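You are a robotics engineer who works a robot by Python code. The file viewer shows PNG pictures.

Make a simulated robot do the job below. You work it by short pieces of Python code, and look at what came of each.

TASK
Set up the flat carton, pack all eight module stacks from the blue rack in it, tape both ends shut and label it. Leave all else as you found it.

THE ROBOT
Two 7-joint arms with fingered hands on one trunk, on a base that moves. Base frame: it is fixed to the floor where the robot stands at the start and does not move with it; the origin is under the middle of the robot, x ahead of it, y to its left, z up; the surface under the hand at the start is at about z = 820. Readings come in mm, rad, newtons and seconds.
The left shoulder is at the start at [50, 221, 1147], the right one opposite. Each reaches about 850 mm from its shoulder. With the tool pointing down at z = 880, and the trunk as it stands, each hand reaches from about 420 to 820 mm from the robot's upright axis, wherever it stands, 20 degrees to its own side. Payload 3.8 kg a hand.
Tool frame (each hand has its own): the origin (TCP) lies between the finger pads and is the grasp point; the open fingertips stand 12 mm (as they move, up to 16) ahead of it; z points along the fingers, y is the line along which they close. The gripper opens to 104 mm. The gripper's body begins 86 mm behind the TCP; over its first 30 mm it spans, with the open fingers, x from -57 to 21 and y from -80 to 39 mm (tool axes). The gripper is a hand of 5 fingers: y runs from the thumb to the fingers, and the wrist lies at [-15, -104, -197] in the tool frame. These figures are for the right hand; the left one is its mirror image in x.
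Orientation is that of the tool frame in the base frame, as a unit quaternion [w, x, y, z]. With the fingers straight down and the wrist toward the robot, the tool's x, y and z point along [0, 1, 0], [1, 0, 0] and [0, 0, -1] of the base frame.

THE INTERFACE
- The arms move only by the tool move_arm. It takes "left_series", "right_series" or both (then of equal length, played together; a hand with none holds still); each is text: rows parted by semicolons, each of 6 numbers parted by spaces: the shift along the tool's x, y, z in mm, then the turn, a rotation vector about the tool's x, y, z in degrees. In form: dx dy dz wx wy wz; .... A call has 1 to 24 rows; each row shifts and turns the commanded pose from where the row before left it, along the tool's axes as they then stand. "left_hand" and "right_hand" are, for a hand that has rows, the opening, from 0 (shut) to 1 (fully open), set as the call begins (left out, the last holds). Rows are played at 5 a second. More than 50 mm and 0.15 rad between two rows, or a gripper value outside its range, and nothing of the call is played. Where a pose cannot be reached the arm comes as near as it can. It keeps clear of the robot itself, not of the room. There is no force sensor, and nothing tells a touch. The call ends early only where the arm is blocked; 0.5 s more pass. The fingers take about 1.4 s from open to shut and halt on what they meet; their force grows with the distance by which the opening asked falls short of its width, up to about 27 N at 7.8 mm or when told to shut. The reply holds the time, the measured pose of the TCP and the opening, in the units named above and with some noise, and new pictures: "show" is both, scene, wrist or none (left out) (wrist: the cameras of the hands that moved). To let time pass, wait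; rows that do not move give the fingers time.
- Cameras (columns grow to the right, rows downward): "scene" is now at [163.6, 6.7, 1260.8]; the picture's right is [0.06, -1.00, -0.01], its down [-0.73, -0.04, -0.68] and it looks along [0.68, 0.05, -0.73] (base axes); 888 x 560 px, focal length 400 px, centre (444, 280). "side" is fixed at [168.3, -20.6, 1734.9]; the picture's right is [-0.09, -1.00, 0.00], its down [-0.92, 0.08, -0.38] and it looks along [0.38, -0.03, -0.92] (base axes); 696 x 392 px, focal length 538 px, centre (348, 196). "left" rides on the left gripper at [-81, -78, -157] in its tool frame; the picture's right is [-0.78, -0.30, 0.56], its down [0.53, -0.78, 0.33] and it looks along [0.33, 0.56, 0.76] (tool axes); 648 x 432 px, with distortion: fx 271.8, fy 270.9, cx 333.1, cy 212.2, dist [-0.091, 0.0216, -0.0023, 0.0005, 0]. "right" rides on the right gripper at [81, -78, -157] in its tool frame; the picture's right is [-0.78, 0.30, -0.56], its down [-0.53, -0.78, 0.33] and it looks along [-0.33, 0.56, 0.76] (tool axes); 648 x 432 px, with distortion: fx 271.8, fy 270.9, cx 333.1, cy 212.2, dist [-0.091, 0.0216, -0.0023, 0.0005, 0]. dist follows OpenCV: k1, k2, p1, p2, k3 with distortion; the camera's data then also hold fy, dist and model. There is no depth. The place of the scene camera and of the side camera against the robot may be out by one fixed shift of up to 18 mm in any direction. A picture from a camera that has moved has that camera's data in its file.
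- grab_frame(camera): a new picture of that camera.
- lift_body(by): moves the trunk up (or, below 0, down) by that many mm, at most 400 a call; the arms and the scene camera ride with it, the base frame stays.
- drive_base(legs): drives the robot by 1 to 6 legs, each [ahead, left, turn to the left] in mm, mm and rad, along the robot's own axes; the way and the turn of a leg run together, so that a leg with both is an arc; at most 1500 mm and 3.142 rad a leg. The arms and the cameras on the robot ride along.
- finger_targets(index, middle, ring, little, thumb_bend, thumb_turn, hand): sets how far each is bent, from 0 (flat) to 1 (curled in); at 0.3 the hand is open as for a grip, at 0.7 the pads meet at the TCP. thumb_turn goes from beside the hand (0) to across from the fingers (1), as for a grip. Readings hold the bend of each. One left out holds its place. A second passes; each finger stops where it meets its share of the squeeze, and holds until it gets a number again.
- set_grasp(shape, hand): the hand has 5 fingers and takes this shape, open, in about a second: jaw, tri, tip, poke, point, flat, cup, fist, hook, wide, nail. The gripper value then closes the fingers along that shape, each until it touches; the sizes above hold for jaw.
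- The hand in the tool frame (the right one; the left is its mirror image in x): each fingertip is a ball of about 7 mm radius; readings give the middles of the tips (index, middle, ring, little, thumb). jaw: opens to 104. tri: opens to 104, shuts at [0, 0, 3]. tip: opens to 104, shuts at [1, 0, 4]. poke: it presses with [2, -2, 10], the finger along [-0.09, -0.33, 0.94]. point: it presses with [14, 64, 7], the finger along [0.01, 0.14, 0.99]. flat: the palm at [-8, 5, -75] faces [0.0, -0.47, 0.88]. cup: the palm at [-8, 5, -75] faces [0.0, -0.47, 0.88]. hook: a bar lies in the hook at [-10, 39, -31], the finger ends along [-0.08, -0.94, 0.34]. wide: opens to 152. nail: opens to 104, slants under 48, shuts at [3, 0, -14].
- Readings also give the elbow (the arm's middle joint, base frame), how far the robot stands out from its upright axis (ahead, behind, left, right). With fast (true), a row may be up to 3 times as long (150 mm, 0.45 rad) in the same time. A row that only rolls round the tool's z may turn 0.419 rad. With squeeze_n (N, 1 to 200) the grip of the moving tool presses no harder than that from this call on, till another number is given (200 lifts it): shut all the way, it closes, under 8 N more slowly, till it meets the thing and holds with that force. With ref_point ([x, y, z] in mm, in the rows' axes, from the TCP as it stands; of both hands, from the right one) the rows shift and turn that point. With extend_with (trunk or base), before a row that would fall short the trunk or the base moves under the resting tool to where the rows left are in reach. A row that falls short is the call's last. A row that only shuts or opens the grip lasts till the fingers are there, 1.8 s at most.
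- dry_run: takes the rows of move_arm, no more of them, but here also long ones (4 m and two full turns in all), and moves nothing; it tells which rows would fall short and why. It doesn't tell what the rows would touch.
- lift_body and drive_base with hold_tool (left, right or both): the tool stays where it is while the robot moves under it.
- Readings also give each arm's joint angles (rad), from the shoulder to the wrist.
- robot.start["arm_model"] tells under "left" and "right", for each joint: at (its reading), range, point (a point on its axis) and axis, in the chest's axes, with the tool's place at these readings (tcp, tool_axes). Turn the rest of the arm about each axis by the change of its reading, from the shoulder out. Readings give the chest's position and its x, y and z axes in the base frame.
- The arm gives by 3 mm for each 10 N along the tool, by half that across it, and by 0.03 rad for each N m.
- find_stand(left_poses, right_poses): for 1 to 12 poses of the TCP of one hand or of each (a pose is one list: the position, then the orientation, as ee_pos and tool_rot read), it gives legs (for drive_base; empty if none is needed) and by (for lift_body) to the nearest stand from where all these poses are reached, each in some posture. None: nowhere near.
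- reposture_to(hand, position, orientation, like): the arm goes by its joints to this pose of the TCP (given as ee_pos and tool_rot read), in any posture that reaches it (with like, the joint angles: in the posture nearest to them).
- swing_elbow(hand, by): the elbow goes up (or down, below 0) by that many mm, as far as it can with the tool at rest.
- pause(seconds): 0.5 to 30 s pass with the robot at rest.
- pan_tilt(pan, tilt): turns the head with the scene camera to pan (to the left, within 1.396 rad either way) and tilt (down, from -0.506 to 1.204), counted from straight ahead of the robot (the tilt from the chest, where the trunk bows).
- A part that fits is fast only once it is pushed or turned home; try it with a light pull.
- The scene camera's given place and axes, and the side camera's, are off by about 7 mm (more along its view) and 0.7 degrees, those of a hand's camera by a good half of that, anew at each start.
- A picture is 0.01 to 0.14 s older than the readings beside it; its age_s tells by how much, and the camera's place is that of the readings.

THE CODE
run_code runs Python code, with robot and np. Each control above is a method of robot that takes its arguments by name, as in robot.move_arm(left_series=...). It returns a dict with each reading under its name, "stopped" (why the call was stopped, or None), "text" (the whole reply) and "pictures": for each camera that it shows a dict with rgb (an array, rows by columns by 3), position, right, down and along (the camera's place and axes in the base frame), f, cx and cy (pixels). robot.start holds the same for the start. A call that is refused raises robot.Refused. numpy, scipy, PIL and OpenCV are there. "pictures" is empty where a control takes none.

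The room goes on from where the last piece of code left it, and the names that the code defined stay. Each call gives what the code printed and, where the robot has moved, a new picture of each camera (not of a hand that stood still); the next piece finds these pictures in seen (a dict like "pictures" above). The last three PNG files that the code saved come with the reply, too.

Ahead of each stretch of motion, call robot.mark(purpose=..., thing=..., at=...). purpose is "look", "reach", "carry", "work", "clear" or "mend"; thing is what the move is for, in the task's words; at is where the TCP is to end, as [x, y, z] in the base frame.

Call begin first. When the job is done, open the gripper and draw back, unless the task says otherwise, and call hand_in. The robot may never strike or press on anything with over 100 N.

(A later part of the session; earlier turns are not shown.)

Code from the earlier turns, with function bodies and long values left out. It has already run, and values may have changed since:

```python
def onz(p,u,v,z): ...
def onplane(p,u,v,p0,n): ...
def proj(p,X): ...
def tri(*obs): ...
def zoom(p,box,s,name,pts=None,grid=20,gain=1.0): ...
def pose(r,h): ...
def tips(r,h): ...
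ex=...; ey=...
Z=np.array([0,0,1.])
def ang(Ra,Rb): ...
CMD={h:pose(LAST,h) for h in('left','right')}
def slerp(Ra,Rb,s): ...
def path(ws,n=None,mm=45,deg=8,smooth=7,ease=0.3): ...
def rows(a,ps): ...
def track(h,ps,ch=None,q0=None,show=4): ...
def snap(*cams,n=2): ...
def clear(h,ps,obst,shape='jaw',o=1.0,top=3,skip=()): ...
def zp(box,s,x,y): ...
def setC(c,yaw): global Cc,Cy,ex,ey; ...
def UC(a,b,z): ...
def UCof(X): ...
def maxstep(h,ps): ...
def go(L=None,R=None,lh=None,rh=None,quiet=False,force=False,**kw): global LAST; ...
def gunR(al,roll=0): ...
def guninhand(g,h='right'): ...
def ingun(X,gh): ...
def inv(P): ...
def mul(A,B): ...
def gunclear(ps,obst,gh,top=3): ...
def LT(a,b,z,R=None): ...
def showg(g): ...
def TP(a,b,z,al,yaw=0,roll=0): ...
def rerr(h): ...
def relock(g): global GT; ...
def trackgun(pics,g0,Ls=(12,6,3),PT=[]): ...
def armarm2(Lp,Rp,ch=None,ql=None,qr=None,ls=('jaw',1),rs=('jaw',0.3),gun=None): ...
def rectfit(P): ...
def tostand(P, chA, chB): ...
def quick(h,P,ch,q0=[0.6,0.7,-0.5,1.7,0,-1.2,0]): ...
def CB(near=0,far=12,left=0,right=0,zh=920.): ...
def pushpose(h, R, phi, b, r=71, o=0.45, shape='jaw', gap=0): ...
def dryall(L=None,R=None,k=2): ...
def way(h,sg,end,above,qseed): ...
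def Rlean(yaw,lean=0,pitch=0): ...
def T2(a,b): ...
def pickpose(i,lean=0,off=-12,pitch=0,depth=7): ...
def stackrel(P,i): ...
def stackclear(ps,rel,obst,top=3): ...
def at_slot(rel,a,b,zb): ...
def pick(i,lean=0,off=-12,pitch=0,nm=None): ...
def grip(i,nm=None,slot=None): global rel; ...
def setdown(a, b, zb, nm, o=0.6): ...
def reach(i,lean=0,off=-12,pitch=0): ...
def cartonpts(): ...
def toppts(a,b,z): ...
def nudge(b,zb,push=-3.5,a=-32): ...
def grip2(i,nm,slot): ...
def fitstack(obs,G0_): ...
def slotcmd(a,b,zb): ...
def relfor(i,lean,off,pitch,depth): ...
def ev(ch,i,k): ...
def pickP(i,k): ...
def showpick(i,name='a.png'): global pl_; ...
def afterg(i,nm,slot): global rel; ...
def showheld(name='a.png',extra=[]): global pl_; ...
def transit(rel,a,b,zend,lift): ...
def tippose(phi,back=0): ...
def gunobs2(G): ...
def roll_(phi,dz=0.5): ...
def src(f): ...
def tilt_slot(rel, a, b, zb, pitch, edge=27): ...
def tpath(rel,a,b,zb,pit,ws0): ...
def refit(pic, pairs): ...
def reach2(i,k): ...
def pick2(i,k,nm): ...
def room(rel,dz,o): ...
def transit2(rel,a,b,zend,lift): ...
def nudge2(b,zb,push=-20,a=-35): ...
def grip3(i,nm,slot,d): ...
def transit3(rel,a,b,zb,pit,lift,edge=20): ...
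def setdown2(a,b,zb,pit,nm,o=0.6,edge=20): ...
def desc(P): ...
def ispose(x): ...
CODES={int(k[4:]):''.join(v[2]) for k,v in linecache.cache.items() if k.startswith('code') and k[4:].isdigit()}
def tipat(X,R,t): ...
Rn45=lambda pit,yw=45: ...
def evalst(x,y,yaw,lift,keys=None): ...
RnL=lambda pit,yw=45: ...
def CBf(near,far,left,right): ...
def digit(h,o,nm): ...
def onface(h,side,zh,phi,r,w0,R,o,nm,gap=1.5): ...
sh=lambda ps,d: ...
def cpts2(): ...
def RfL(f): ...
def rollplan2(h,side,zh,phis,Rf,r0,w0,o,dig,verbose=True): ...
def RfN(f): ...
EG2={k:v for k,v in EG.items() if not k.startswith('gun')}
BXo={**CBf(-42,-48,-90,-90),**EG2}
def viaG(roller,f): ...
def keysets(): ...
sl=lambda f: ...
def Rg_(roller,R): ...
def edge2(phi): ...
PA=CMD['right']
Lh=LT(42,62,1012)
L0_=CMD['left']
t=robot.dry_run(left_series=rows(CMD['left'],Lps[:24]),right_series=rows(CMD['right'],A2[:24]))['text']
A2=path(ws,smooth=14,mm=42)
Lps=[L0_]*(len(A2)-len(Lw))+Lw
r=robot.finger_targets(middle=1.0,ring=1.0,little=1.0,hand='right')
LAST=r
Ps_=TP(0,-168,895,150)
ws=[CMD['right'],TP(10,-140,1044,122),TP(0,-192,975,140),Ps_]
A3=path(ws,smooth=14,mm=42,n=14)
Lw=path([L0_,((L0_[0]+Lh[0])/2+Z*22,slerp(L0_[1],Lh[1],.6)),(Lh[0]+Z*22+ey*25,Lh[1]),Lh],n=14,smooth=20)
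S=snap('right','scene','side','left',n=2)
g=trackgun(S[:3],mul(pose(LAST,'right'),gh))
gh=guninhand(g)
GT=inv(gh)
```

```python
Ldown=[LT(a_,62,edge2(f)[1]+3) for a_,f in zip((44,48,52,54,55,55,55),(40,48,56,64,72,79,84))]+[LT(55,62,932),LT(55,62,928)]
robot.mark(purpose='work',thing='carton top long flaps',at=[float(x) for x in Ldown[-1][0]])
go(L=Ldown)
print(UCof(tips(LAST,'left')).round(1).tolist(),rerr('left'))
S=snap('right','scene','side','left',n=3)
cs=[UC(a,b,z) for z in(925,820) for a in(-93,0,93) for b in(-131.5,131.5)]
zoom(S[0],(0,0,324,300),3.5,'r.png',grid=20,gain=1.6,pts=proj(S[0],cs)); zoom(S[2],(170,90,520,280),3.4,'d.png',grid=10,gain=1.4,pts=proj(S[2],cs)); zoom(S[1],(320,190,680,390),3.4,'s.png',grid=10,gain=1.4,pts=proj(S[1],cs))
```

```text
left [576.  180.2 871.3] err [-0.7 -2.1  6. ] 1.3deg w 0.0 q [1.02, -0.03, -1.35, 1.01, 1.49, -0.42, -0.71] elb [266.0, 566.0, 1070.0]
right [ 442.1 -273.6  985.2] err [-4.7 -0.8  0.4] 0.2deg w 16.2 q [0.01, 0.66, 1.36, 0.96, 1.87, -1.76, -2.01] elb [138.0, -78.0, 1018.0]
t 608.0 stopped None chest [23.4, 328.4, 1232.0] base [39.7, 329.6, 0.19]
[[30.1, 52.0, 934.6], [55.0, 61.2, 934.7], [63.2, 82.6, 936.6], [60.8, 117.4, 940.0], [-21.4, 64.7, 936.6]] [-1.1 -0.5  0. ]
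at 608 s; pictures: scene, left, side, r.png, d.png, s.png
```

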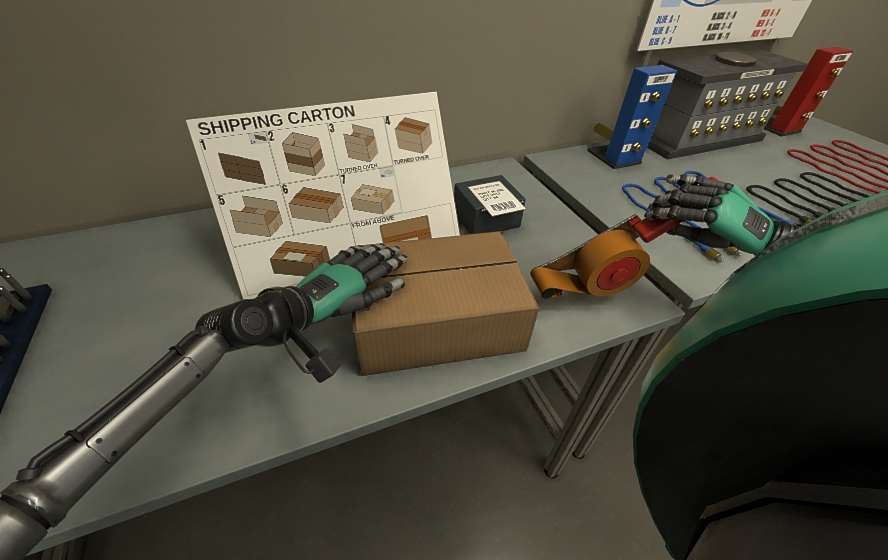

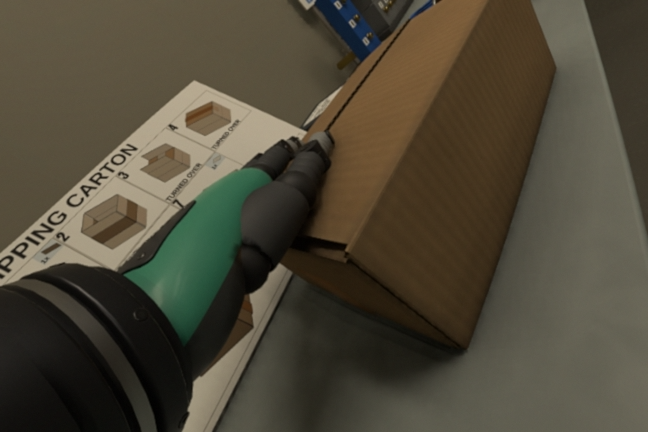

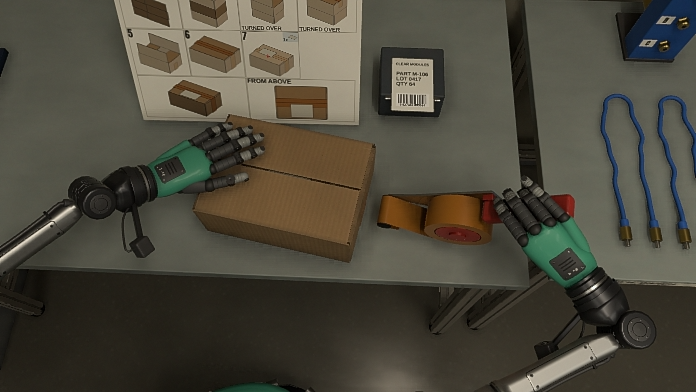

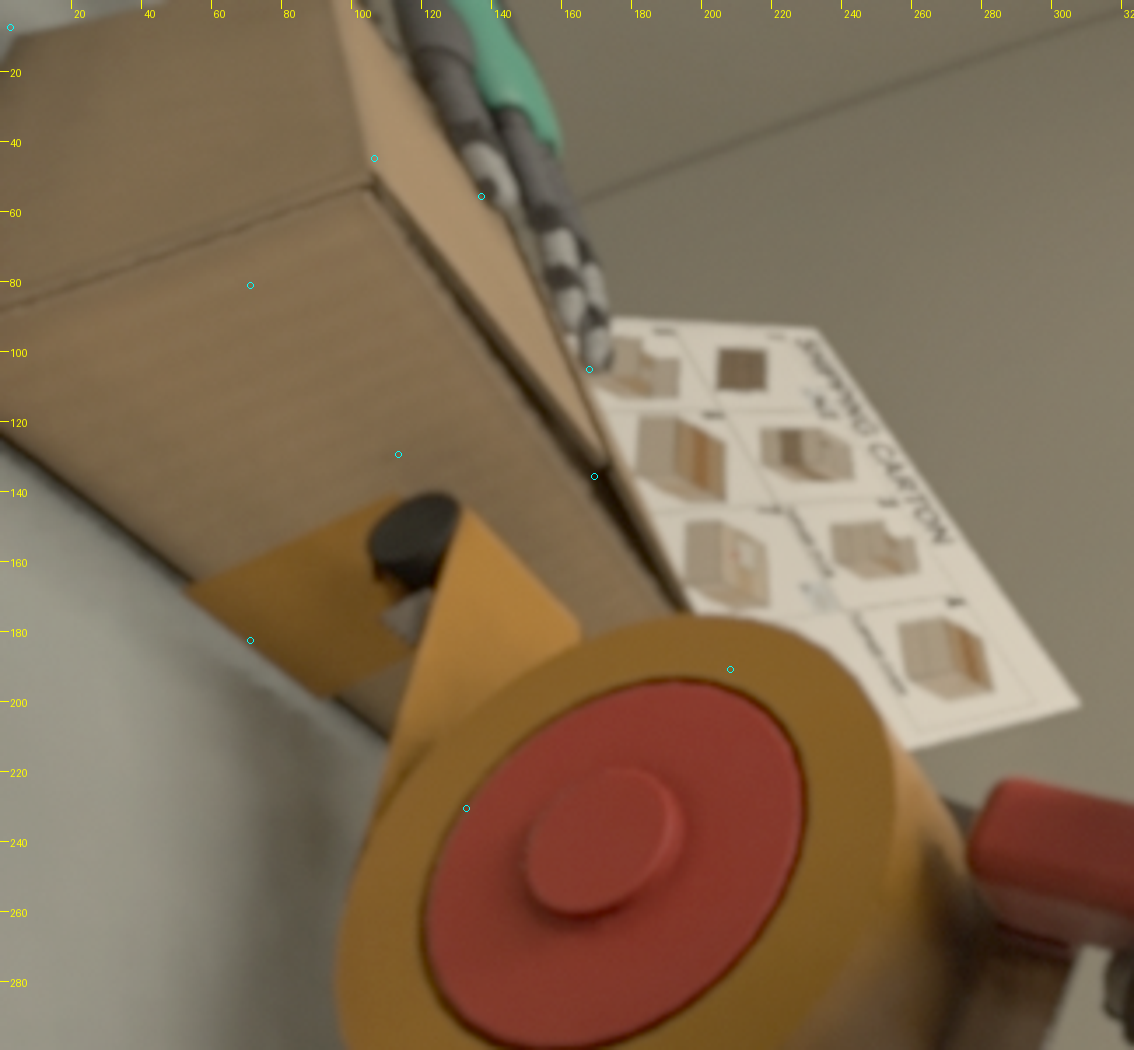

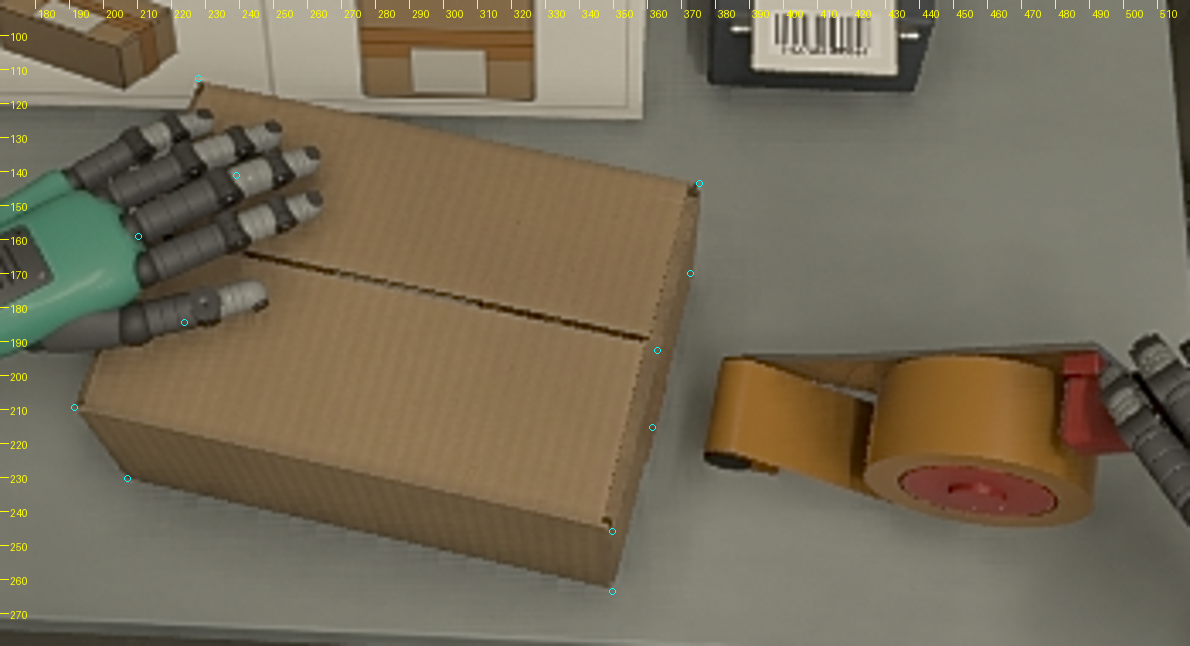

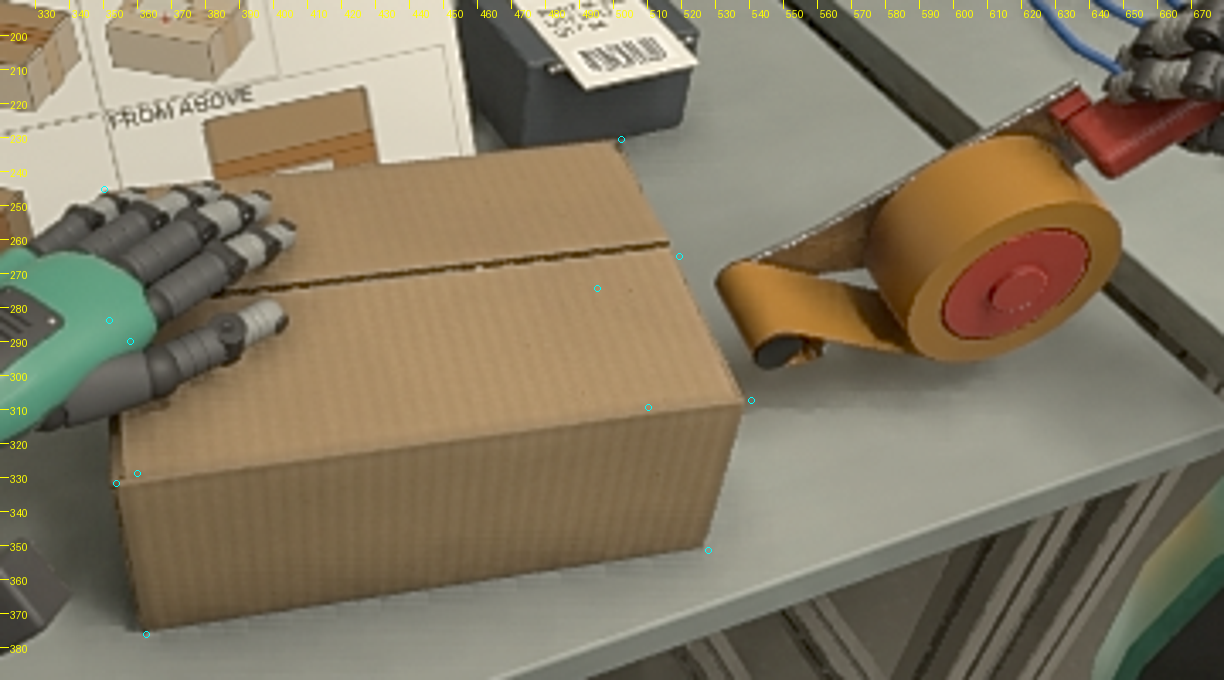

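```python
bR=((0,0,324,300),3.5); bD=((170,90,520,280),3.4); bS=((320,190,680,390),3.4)
for nm,obs_ in dict(NR=[(S[2],bD,612,528),(S[1],bS,744,402),(S[0],bR,366,186)],seamR=[(S[2],bD,648,340),(S[1],bS,668,243),(S[0],bR,607,468)],FR=[(S[2],bD,699,186),(S[1],bS,618,142)],footNR=[(S[2],bD,611,588),(S[1],bS,703,546)],NL=[(S[2],bD,78,410),(S[1],bS,116,484)],footNL=[(S[2],bD,130,478),(S[1],bS,141,632)]).items():
    X,e=tri(*[(p_,*zp(*b_,x,y)) for p_,b_,x,y in obs_]); print(nm,UCof(X).round(1),e)
for q in((187,592),(330,697),(395,497),(0,437),(380,742)): print(UCof(onplane(S[0],*zp(*bR,*q),UC(0,-130.5,0),ey)).round(1),UCof(onz(S[0],*zp(*bR,*q),820)).round(1))
g=trackgun(S[:3],g)
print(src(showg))
```

```text
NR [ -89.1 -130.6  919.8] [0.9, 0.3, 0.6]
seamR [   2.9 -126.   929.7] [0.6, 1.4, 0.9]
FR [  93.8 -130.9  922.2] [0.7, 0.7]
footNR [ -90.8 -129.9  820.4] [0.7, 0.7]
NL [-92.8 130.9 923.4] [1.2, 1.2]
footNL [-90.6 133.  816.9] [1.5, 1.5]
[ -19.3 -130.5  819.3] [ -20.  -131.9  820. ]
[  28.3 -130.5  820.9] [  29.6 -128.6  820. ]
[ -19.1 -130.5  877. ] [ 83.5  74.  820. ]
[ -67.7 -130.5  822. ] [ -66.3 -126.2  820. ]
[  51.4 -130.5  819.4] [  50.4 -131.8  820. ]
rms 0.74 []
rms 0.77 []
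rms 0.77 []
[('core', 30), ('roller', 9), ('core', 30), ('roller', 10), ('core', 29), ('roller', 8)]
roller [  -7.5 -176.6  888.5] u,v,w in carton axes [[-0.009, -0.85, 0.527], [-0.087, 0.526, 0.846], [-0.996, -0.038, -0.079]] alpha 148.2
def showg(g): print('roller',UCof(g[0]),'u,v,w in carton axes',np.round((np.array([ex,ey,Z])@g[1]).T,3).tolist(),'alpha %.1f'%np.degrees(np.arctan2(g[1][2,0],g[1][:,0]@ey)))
at 608 s; pictures: none, as the robot has not moved
```

```python
setC(UC(2.5,0.5,0),Cy)
relock(g)
e0=pose(LAST,'right')[0]-CMD['right'][0]; r0_=rerr('right')
Rp_=[TP(-3,-165,886,152,0,1.5),TP(0,-153,883,156),TP(0,-145,883,158),TP(0,-139,884,158.5),TP(0,-135,885,159)]
pL,RL=CMD['left']; Lp_=[(pL-Z*z_,RL) for z_ in(3,6,8,8,8)]
print(maxstep('right',Rp_),track('right',Rp_,show=0)); gunclear(Rp_,EG2,inv(GT))
robot.mark(purpose='work',thing='tape on the carton top',at=[float(x) for x in Rp_[-1][0]])
go(L=Lp_,R=Rp_)
def state(g0,box=(20,90,330,350),pics=(0,1,2)):
    global S,g,gh
    S=snap('right','scene','side','left',n=3); g=trackgun([S[i] for i in pics],g0,Ls=(16,8,4,3)); gh=guninhand(g)
    G=mul(CMD['right'],inv(GT)); print('cmd roller',UCof(G[0]).round(1),'in hand',inv(gh)[0],inv(gh)[1].round(2).tolist())
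    e=pose(LAST,'right')[0]-CMD['right'][0]; print('arm err (a,b,z)',np.round([e@ex,e@ey,e[2]],1),rerr('right').round(2),LAST['right_bend'])
    zoom(S[0],box,4,'r.png',grid=10,gain=2.0)
print('before',np.round([e0@ex,e0@ey,e0[2]],1),r0_.round(2))
state((UC(0,-142,882),gunR(157)))
print(UCof(tips(LAST,'left')).round(1).tolist(),rerr('left'))
zoom(S[2],(300,120,520,280),5,'d.png',grid=10,gain=1.4)
```

```text
(np.float64(19.8), np.float64(7.5)) (array([ 0.1,  0.6,  1.3,  0.9,  1.9, -1.7, -2. ]), np.float64(0.0042793779761634175), np.float64(0.30590734835914146))
gun clear: [((7, 43, 2), 'table'), ((146, 52, 0), 'table2'), ((147, 61, 4), 'label')]
left [577.1 179.  866.7] err [ 0.4 -3.3  9.4] 1.5deg w 96.1 q [1.06, -0.03, -1.42, 0.99, 1.62, -0.37, -0.76] elb [270.0, 561.0, 1074.0]
right [ 460.  -254.2  947. ] err [-5.4 -3.5  1.9] 0.3deg w 16.0 q [0.08, 0.59, 1.33, 0.88, 1.88, -1.71, -1.97] elb [153.0, -62.0, 1004.0]
t 609.5 stopped None chest [24.1, 328.1, 1232.3] base [39.7, 329.5, 0.19]
before [-4.2 -2.2  0.4] [ 0.2  0.1 -0.1]
rms 1.05 []
rms 1.03 []
rms 0.76 []
rms 0.82 []
[('core', 30), ('roller', 5), ('core', 30), ('core', 11)]
roller [  -6.1 -147.7  869.2] u,v,w in carton axes [[0.044, -0.907, 0.419], [-0.123, 0.411, 0.903], [-0.991, -0.091, -0.093]] alpha 155.2
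cmd roller [   0. -135.  885.] in hand [199.7  -7.3  -8. ] [[-0.79, -0.07, -0.61], [0.1, 0.97, -0.24], [0.61, -0.24, -0.76]]
arm err (a,b,z) [-4.1 -5.   1.9] [-0.3 -0.2 -0.1] [0.61, 0.6, 0.7, 0.39, 0.7, 1.0]
[[29.7, 52.3, 929.6], [55.0, 60.1, 931.8], [62.2, 81.7, 932.2], [59.7, 116.6, 935.4], [-23.0, 63.2, 930.7]] [-1.4 -0.6  0.1]
at 609 s; pictures: scene, right, left, side, r.png, d.png
```

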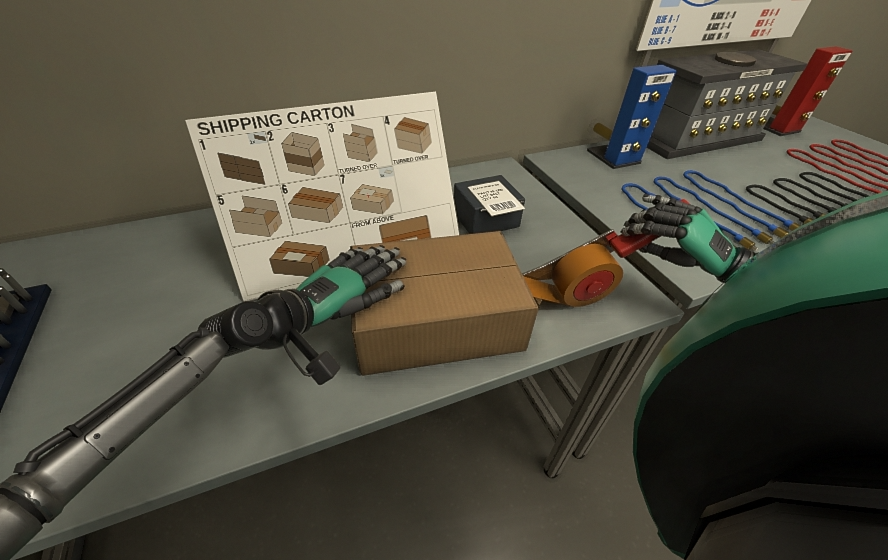

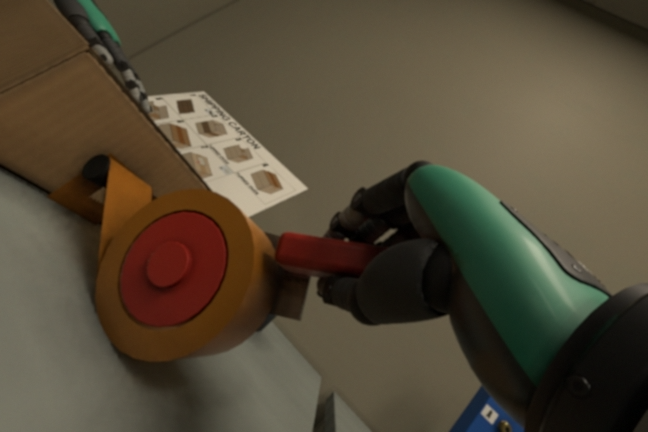

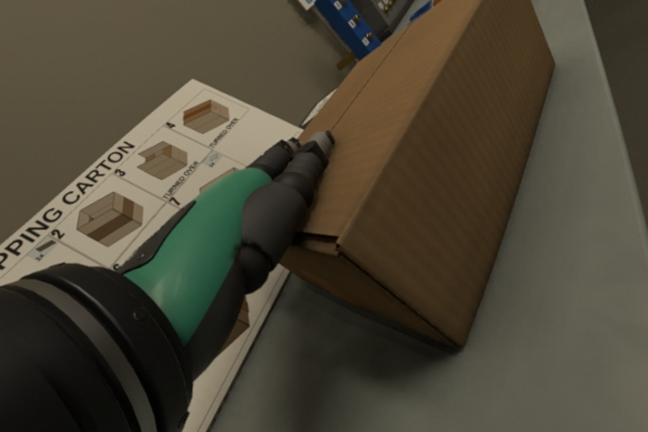

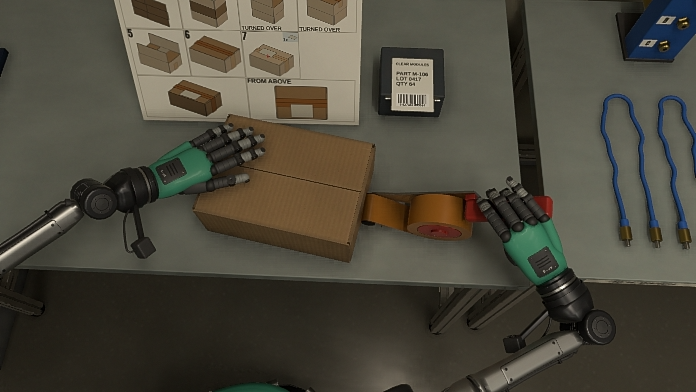

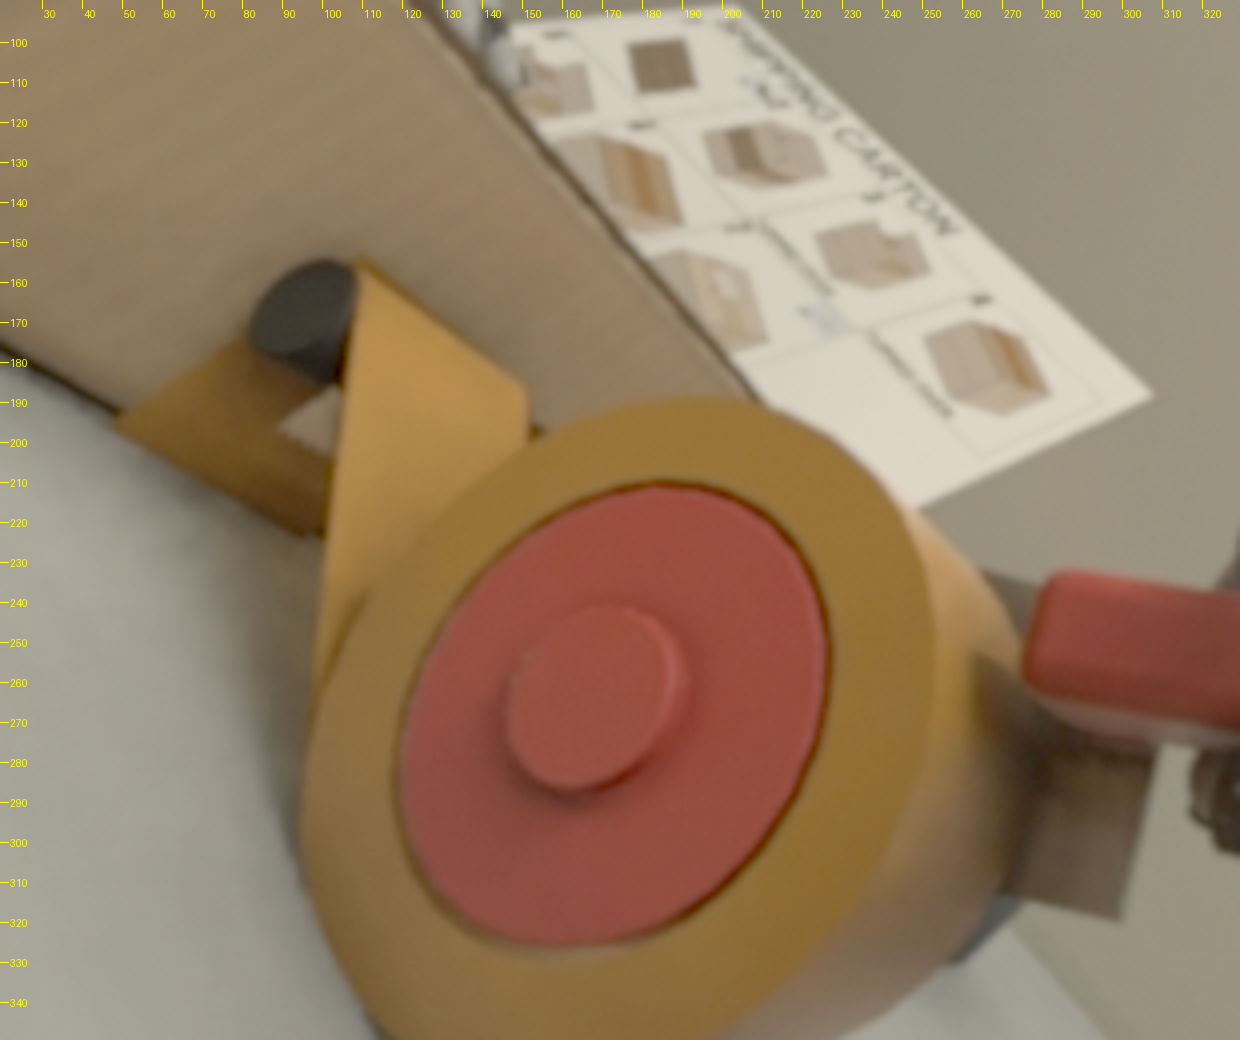

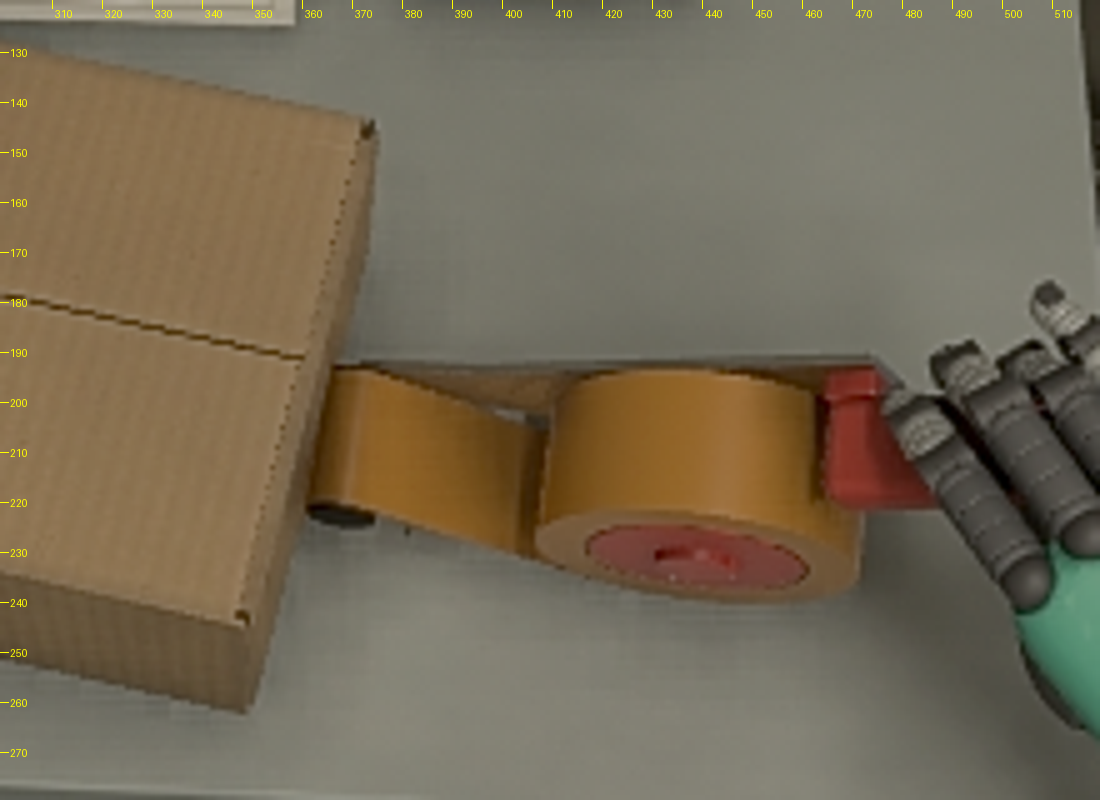

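```python
relock(g)
ps_=[TP(-4,-146,870,156,-3,3),TP(-2,-144,872,157,-1,1),TP(0,-142,876,159,0,0),TP(0,-141,884,162,0,0),TP(0,-141,893,165,0,0)]
print(maxstep('right',ps_)); ps_b=[TP(-4,-146,870,156,3,-3)]+ps_[1:]; print(maxstep('right',ps_b))
for y_,r_ in ((3,3),(3,-3),(-3,3),(-3,-3),(5,5),(5,-5),(-5,5),(-5,-5)): print(y_,r_,round(ang(TP(-4,-146,870,155,y_,r_)[1],CMD['right'][1]),1))
```

```text
(np.float64(13.5), np.float64(11.8))
(np.float64(6.0), np.float64(5.7))
3 3 8.6
3 -3 3.3
-3 3 11.7
-3 -3 8.6
5 5 10.3
5 -5 0.4
-5 5 14.6
-5 -5 10.3
at 609 s; pictures: none, as the robot has not moved
```

```python
state(g)
from PIL import Image
Image.fromarray(S[1]['rgb']).save('sc.png'); Image.fromarray(S[2]['rgb']).resize((1392,784)).save('sd.png')
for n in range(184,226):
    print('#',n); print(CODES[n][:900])
```

```text
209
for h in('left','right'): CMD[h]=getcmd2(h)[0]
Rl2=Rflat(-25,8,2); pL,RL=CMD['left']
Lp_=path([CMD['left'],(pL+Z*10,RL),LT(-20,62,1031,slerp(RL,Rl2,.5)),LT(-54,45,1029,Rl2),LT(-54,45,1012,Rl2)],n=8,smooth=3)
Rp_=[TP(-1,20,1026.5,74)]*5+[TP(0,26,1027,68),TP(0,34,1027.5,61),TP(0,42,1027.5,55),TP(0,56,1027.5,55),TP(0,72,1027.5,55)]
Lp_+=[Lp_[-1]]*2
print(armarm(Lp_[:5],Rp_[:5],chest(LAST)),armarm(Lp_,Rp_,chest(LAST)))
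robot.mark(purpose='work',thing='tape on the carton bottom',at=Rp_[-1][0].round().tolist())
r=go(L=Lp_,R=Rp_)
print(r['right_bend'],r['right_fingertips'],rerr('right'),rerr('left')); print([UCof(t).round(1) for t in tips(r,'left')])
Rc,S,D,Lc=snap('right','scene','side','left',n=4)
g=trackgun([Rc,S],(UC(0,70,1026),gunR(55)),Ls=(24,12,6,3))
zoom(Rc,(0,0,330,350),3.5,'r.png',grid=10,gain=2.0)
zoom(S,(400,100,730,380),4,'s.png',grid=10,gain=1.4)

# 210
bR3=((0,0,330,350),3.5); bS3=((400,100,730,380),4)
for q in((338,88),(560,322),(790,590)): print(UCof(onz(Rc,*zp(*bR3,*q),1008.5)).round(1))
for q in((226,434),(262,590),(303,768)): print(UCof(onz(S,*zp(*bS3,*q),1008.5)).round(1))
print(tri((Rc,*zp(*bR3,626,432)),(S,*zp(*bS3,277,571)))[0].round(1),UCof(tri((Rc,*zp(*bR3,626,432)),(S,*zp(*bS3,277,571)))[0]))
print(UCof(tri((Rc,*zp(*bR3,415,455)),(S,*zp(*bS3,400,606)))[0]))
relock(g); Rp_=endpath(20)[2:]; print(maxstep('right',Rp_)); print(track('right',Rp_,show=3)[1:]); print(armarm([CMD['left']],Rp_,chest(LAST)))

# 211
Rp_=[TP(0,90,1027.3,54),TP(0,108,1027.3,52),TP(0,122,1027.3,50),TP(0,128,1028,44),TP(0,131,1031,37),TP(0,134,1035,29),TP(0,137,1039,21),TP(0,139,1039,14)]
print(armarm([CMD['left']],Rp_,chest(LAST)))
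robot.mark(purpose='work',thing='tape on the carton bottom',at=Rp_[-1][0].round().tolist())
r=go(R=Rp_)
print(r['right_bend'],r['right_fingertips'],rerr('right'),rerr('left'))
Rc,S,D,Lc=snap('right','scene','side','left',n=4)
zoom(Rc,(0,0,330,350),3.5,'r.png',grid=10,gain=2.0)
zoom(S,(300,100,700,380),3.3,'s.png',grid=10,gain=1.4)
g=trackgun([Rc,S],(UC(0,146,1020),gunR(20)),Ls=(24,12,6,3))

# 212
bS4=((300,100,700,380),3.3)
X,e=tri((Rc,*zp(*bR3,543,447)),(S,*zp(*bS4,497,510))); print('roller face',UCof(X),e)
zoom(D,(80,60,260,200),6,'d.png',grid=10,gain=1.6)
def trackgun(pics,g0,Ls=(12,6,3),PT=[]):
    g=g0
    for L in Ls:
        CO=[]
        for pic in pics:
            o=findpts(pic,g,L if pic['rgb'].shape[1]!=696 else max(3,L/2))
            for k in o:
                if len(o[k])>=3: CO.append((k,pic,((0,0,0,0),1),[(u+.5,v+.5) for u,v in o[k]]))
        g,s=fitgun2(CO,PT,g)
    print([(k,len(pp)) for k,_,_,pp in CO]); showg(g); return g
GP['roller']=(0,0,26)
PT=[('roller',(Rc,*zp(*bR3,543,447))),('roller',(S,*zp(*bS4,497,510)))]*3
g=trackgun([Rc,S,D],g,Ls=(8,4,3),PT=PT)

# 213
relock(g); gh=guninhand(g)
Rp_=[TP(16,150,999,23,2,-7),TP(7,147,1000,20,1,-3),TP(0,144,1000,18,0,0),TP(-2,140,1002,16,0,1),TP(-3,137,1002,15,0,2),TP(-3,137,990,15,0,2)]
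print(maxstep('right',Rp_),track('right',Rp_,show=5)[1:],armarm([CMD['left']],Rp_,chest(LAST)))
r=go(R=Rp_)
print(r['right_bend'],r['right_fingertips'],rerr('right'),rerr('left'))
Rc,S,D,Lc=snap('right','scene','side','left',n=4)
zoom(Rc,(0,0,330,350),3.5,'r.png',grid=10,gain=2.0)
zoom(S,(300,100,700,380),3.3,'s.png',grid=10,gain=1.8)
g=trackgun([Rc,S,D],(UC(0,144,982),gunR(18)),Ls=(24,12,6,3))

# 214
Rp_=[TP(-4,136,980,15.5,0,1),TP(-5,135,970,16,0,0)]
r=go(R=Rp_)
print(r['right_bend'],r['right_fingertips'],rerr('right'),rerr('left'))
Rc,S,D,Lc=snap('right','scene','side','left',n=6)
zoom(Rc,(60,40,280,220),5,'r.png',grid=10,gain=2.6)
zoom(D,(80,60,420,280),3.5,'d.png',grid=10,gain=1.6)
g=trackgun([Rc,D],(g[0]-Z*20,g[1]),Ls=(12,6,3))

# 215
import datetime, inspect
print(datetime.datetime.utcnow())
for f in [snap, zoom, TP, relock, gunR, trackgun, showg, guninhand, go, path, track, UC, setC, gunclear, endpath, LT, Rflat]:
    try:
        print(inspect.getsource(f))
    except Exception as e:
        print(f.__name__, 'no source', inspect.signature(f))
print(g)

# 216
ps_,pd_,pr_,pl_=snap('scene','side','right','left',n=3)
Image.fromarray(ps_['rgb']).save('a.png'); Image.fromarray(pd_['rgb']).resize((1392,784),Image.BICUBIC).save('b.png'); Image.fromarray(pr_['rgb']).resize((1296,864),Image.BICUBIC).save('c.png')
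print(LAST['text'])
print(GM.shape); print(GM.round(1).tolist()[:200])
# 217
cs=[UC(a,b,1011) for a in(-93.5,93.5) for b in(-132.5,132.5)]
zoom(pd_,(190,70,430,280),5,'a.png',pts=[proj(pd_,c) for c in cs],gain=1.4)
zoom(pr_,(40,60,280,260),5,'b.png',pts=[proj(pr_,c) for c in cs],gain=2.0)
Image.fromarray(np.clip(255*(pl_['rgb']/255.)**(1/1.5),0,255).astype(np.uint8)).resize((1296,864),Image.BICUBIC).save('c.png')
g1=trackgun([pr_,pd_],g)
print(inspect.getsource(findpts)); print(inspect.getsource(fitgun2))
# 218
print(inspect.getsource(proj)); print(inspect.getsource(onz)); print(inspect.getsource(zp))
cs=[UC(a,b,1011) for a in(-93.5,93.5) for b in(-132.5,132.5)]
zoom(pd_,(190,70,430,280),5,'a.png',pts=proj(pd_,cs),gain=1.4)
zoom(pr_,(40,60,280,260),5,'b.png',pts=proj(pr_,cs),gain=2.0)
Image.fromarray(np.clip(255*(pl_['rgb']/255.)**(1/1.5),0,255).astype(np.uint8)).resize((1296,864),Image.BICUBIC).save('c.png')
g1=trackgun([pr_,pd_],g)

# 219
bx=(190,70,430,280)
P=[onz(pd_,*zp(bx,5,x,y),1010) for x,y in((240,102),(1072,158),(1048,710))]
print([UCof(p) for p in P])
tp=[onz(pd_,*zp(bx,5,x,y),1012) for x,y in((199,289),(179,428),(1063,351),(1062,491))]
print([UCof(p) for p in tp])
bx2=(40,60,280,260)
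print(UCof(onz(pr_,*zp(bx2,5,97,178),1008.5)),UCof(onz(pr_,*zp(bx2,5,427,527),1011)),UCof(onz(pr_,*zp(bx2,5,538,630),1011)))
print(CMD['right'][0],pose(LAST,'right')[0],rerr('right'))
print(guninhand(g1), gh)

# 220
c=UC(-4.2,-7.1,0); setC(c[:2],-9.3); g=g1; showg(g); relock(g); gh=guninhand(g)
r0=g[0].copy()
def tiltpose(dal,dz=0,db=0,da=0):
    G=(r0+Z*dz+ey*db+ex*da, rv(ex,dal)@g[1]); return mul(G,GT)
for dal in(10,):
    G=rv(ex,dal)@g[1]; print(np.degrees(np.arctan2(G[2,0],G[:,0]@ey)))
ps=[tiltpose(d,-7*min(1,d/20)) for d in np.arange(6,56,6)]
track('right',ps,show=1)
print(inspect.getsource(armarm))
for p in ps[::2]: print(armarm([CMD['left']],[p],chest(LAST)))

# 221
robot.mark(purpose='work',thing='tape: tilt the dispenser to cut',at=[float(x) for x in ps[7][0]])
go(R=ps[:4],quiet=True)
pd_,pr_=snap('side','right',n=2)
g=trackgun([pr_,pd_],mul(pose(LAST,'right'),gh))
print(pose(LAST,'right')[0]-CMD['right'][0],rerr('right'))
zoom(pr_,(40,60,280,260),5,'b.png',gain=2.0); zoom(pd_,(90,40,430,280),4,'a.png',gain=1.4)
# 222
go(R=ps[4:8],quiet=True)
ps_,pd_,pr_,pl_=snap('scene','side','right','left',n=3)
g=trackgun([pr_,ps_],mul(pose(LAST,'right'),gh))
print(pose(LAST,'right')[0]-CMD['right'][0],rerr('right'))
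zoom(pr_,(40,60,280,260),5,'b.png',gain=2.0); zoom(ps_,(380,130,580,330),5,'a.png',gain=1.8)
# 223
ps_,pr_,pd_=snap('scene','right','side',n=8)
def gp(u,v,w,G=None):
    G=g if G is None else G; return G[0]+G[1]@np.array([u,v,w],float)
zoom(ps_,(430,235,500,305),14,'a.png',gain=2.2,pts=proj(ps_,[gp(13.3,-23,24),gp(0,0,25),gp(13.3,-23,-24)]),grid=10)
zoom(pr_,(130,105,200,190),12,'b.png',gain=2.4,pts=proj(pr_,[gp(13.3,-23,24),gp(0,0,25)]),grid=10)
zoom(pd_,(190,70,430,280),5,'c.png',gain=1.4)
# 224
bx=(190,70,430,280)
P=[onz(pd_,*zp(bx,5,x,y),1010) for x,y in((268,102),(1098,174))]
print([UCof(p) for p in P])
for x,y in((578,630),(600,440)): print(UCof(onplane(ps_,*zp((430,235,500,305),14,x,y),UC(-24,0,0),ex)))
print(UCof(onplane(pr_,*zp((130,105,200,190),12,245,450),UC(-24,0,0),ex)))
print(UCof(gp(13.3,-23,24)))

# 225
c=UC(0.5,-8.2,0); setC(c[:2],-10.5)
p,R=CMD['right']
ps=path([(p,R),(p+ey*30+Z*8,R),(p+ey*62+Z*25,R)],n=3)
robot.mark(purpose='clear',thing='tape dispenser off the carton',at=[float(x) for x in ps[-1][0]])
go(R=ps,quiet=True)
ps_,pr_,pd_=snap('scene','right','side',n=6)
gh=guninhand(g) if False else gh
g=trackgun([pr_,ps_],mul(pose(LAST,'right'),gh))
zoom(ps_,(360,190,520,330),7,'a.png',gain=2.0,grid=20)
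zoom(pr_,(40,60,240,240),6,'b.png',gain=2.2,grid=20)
at 609 s; pictures: r.png, sc.png, sd.png
```

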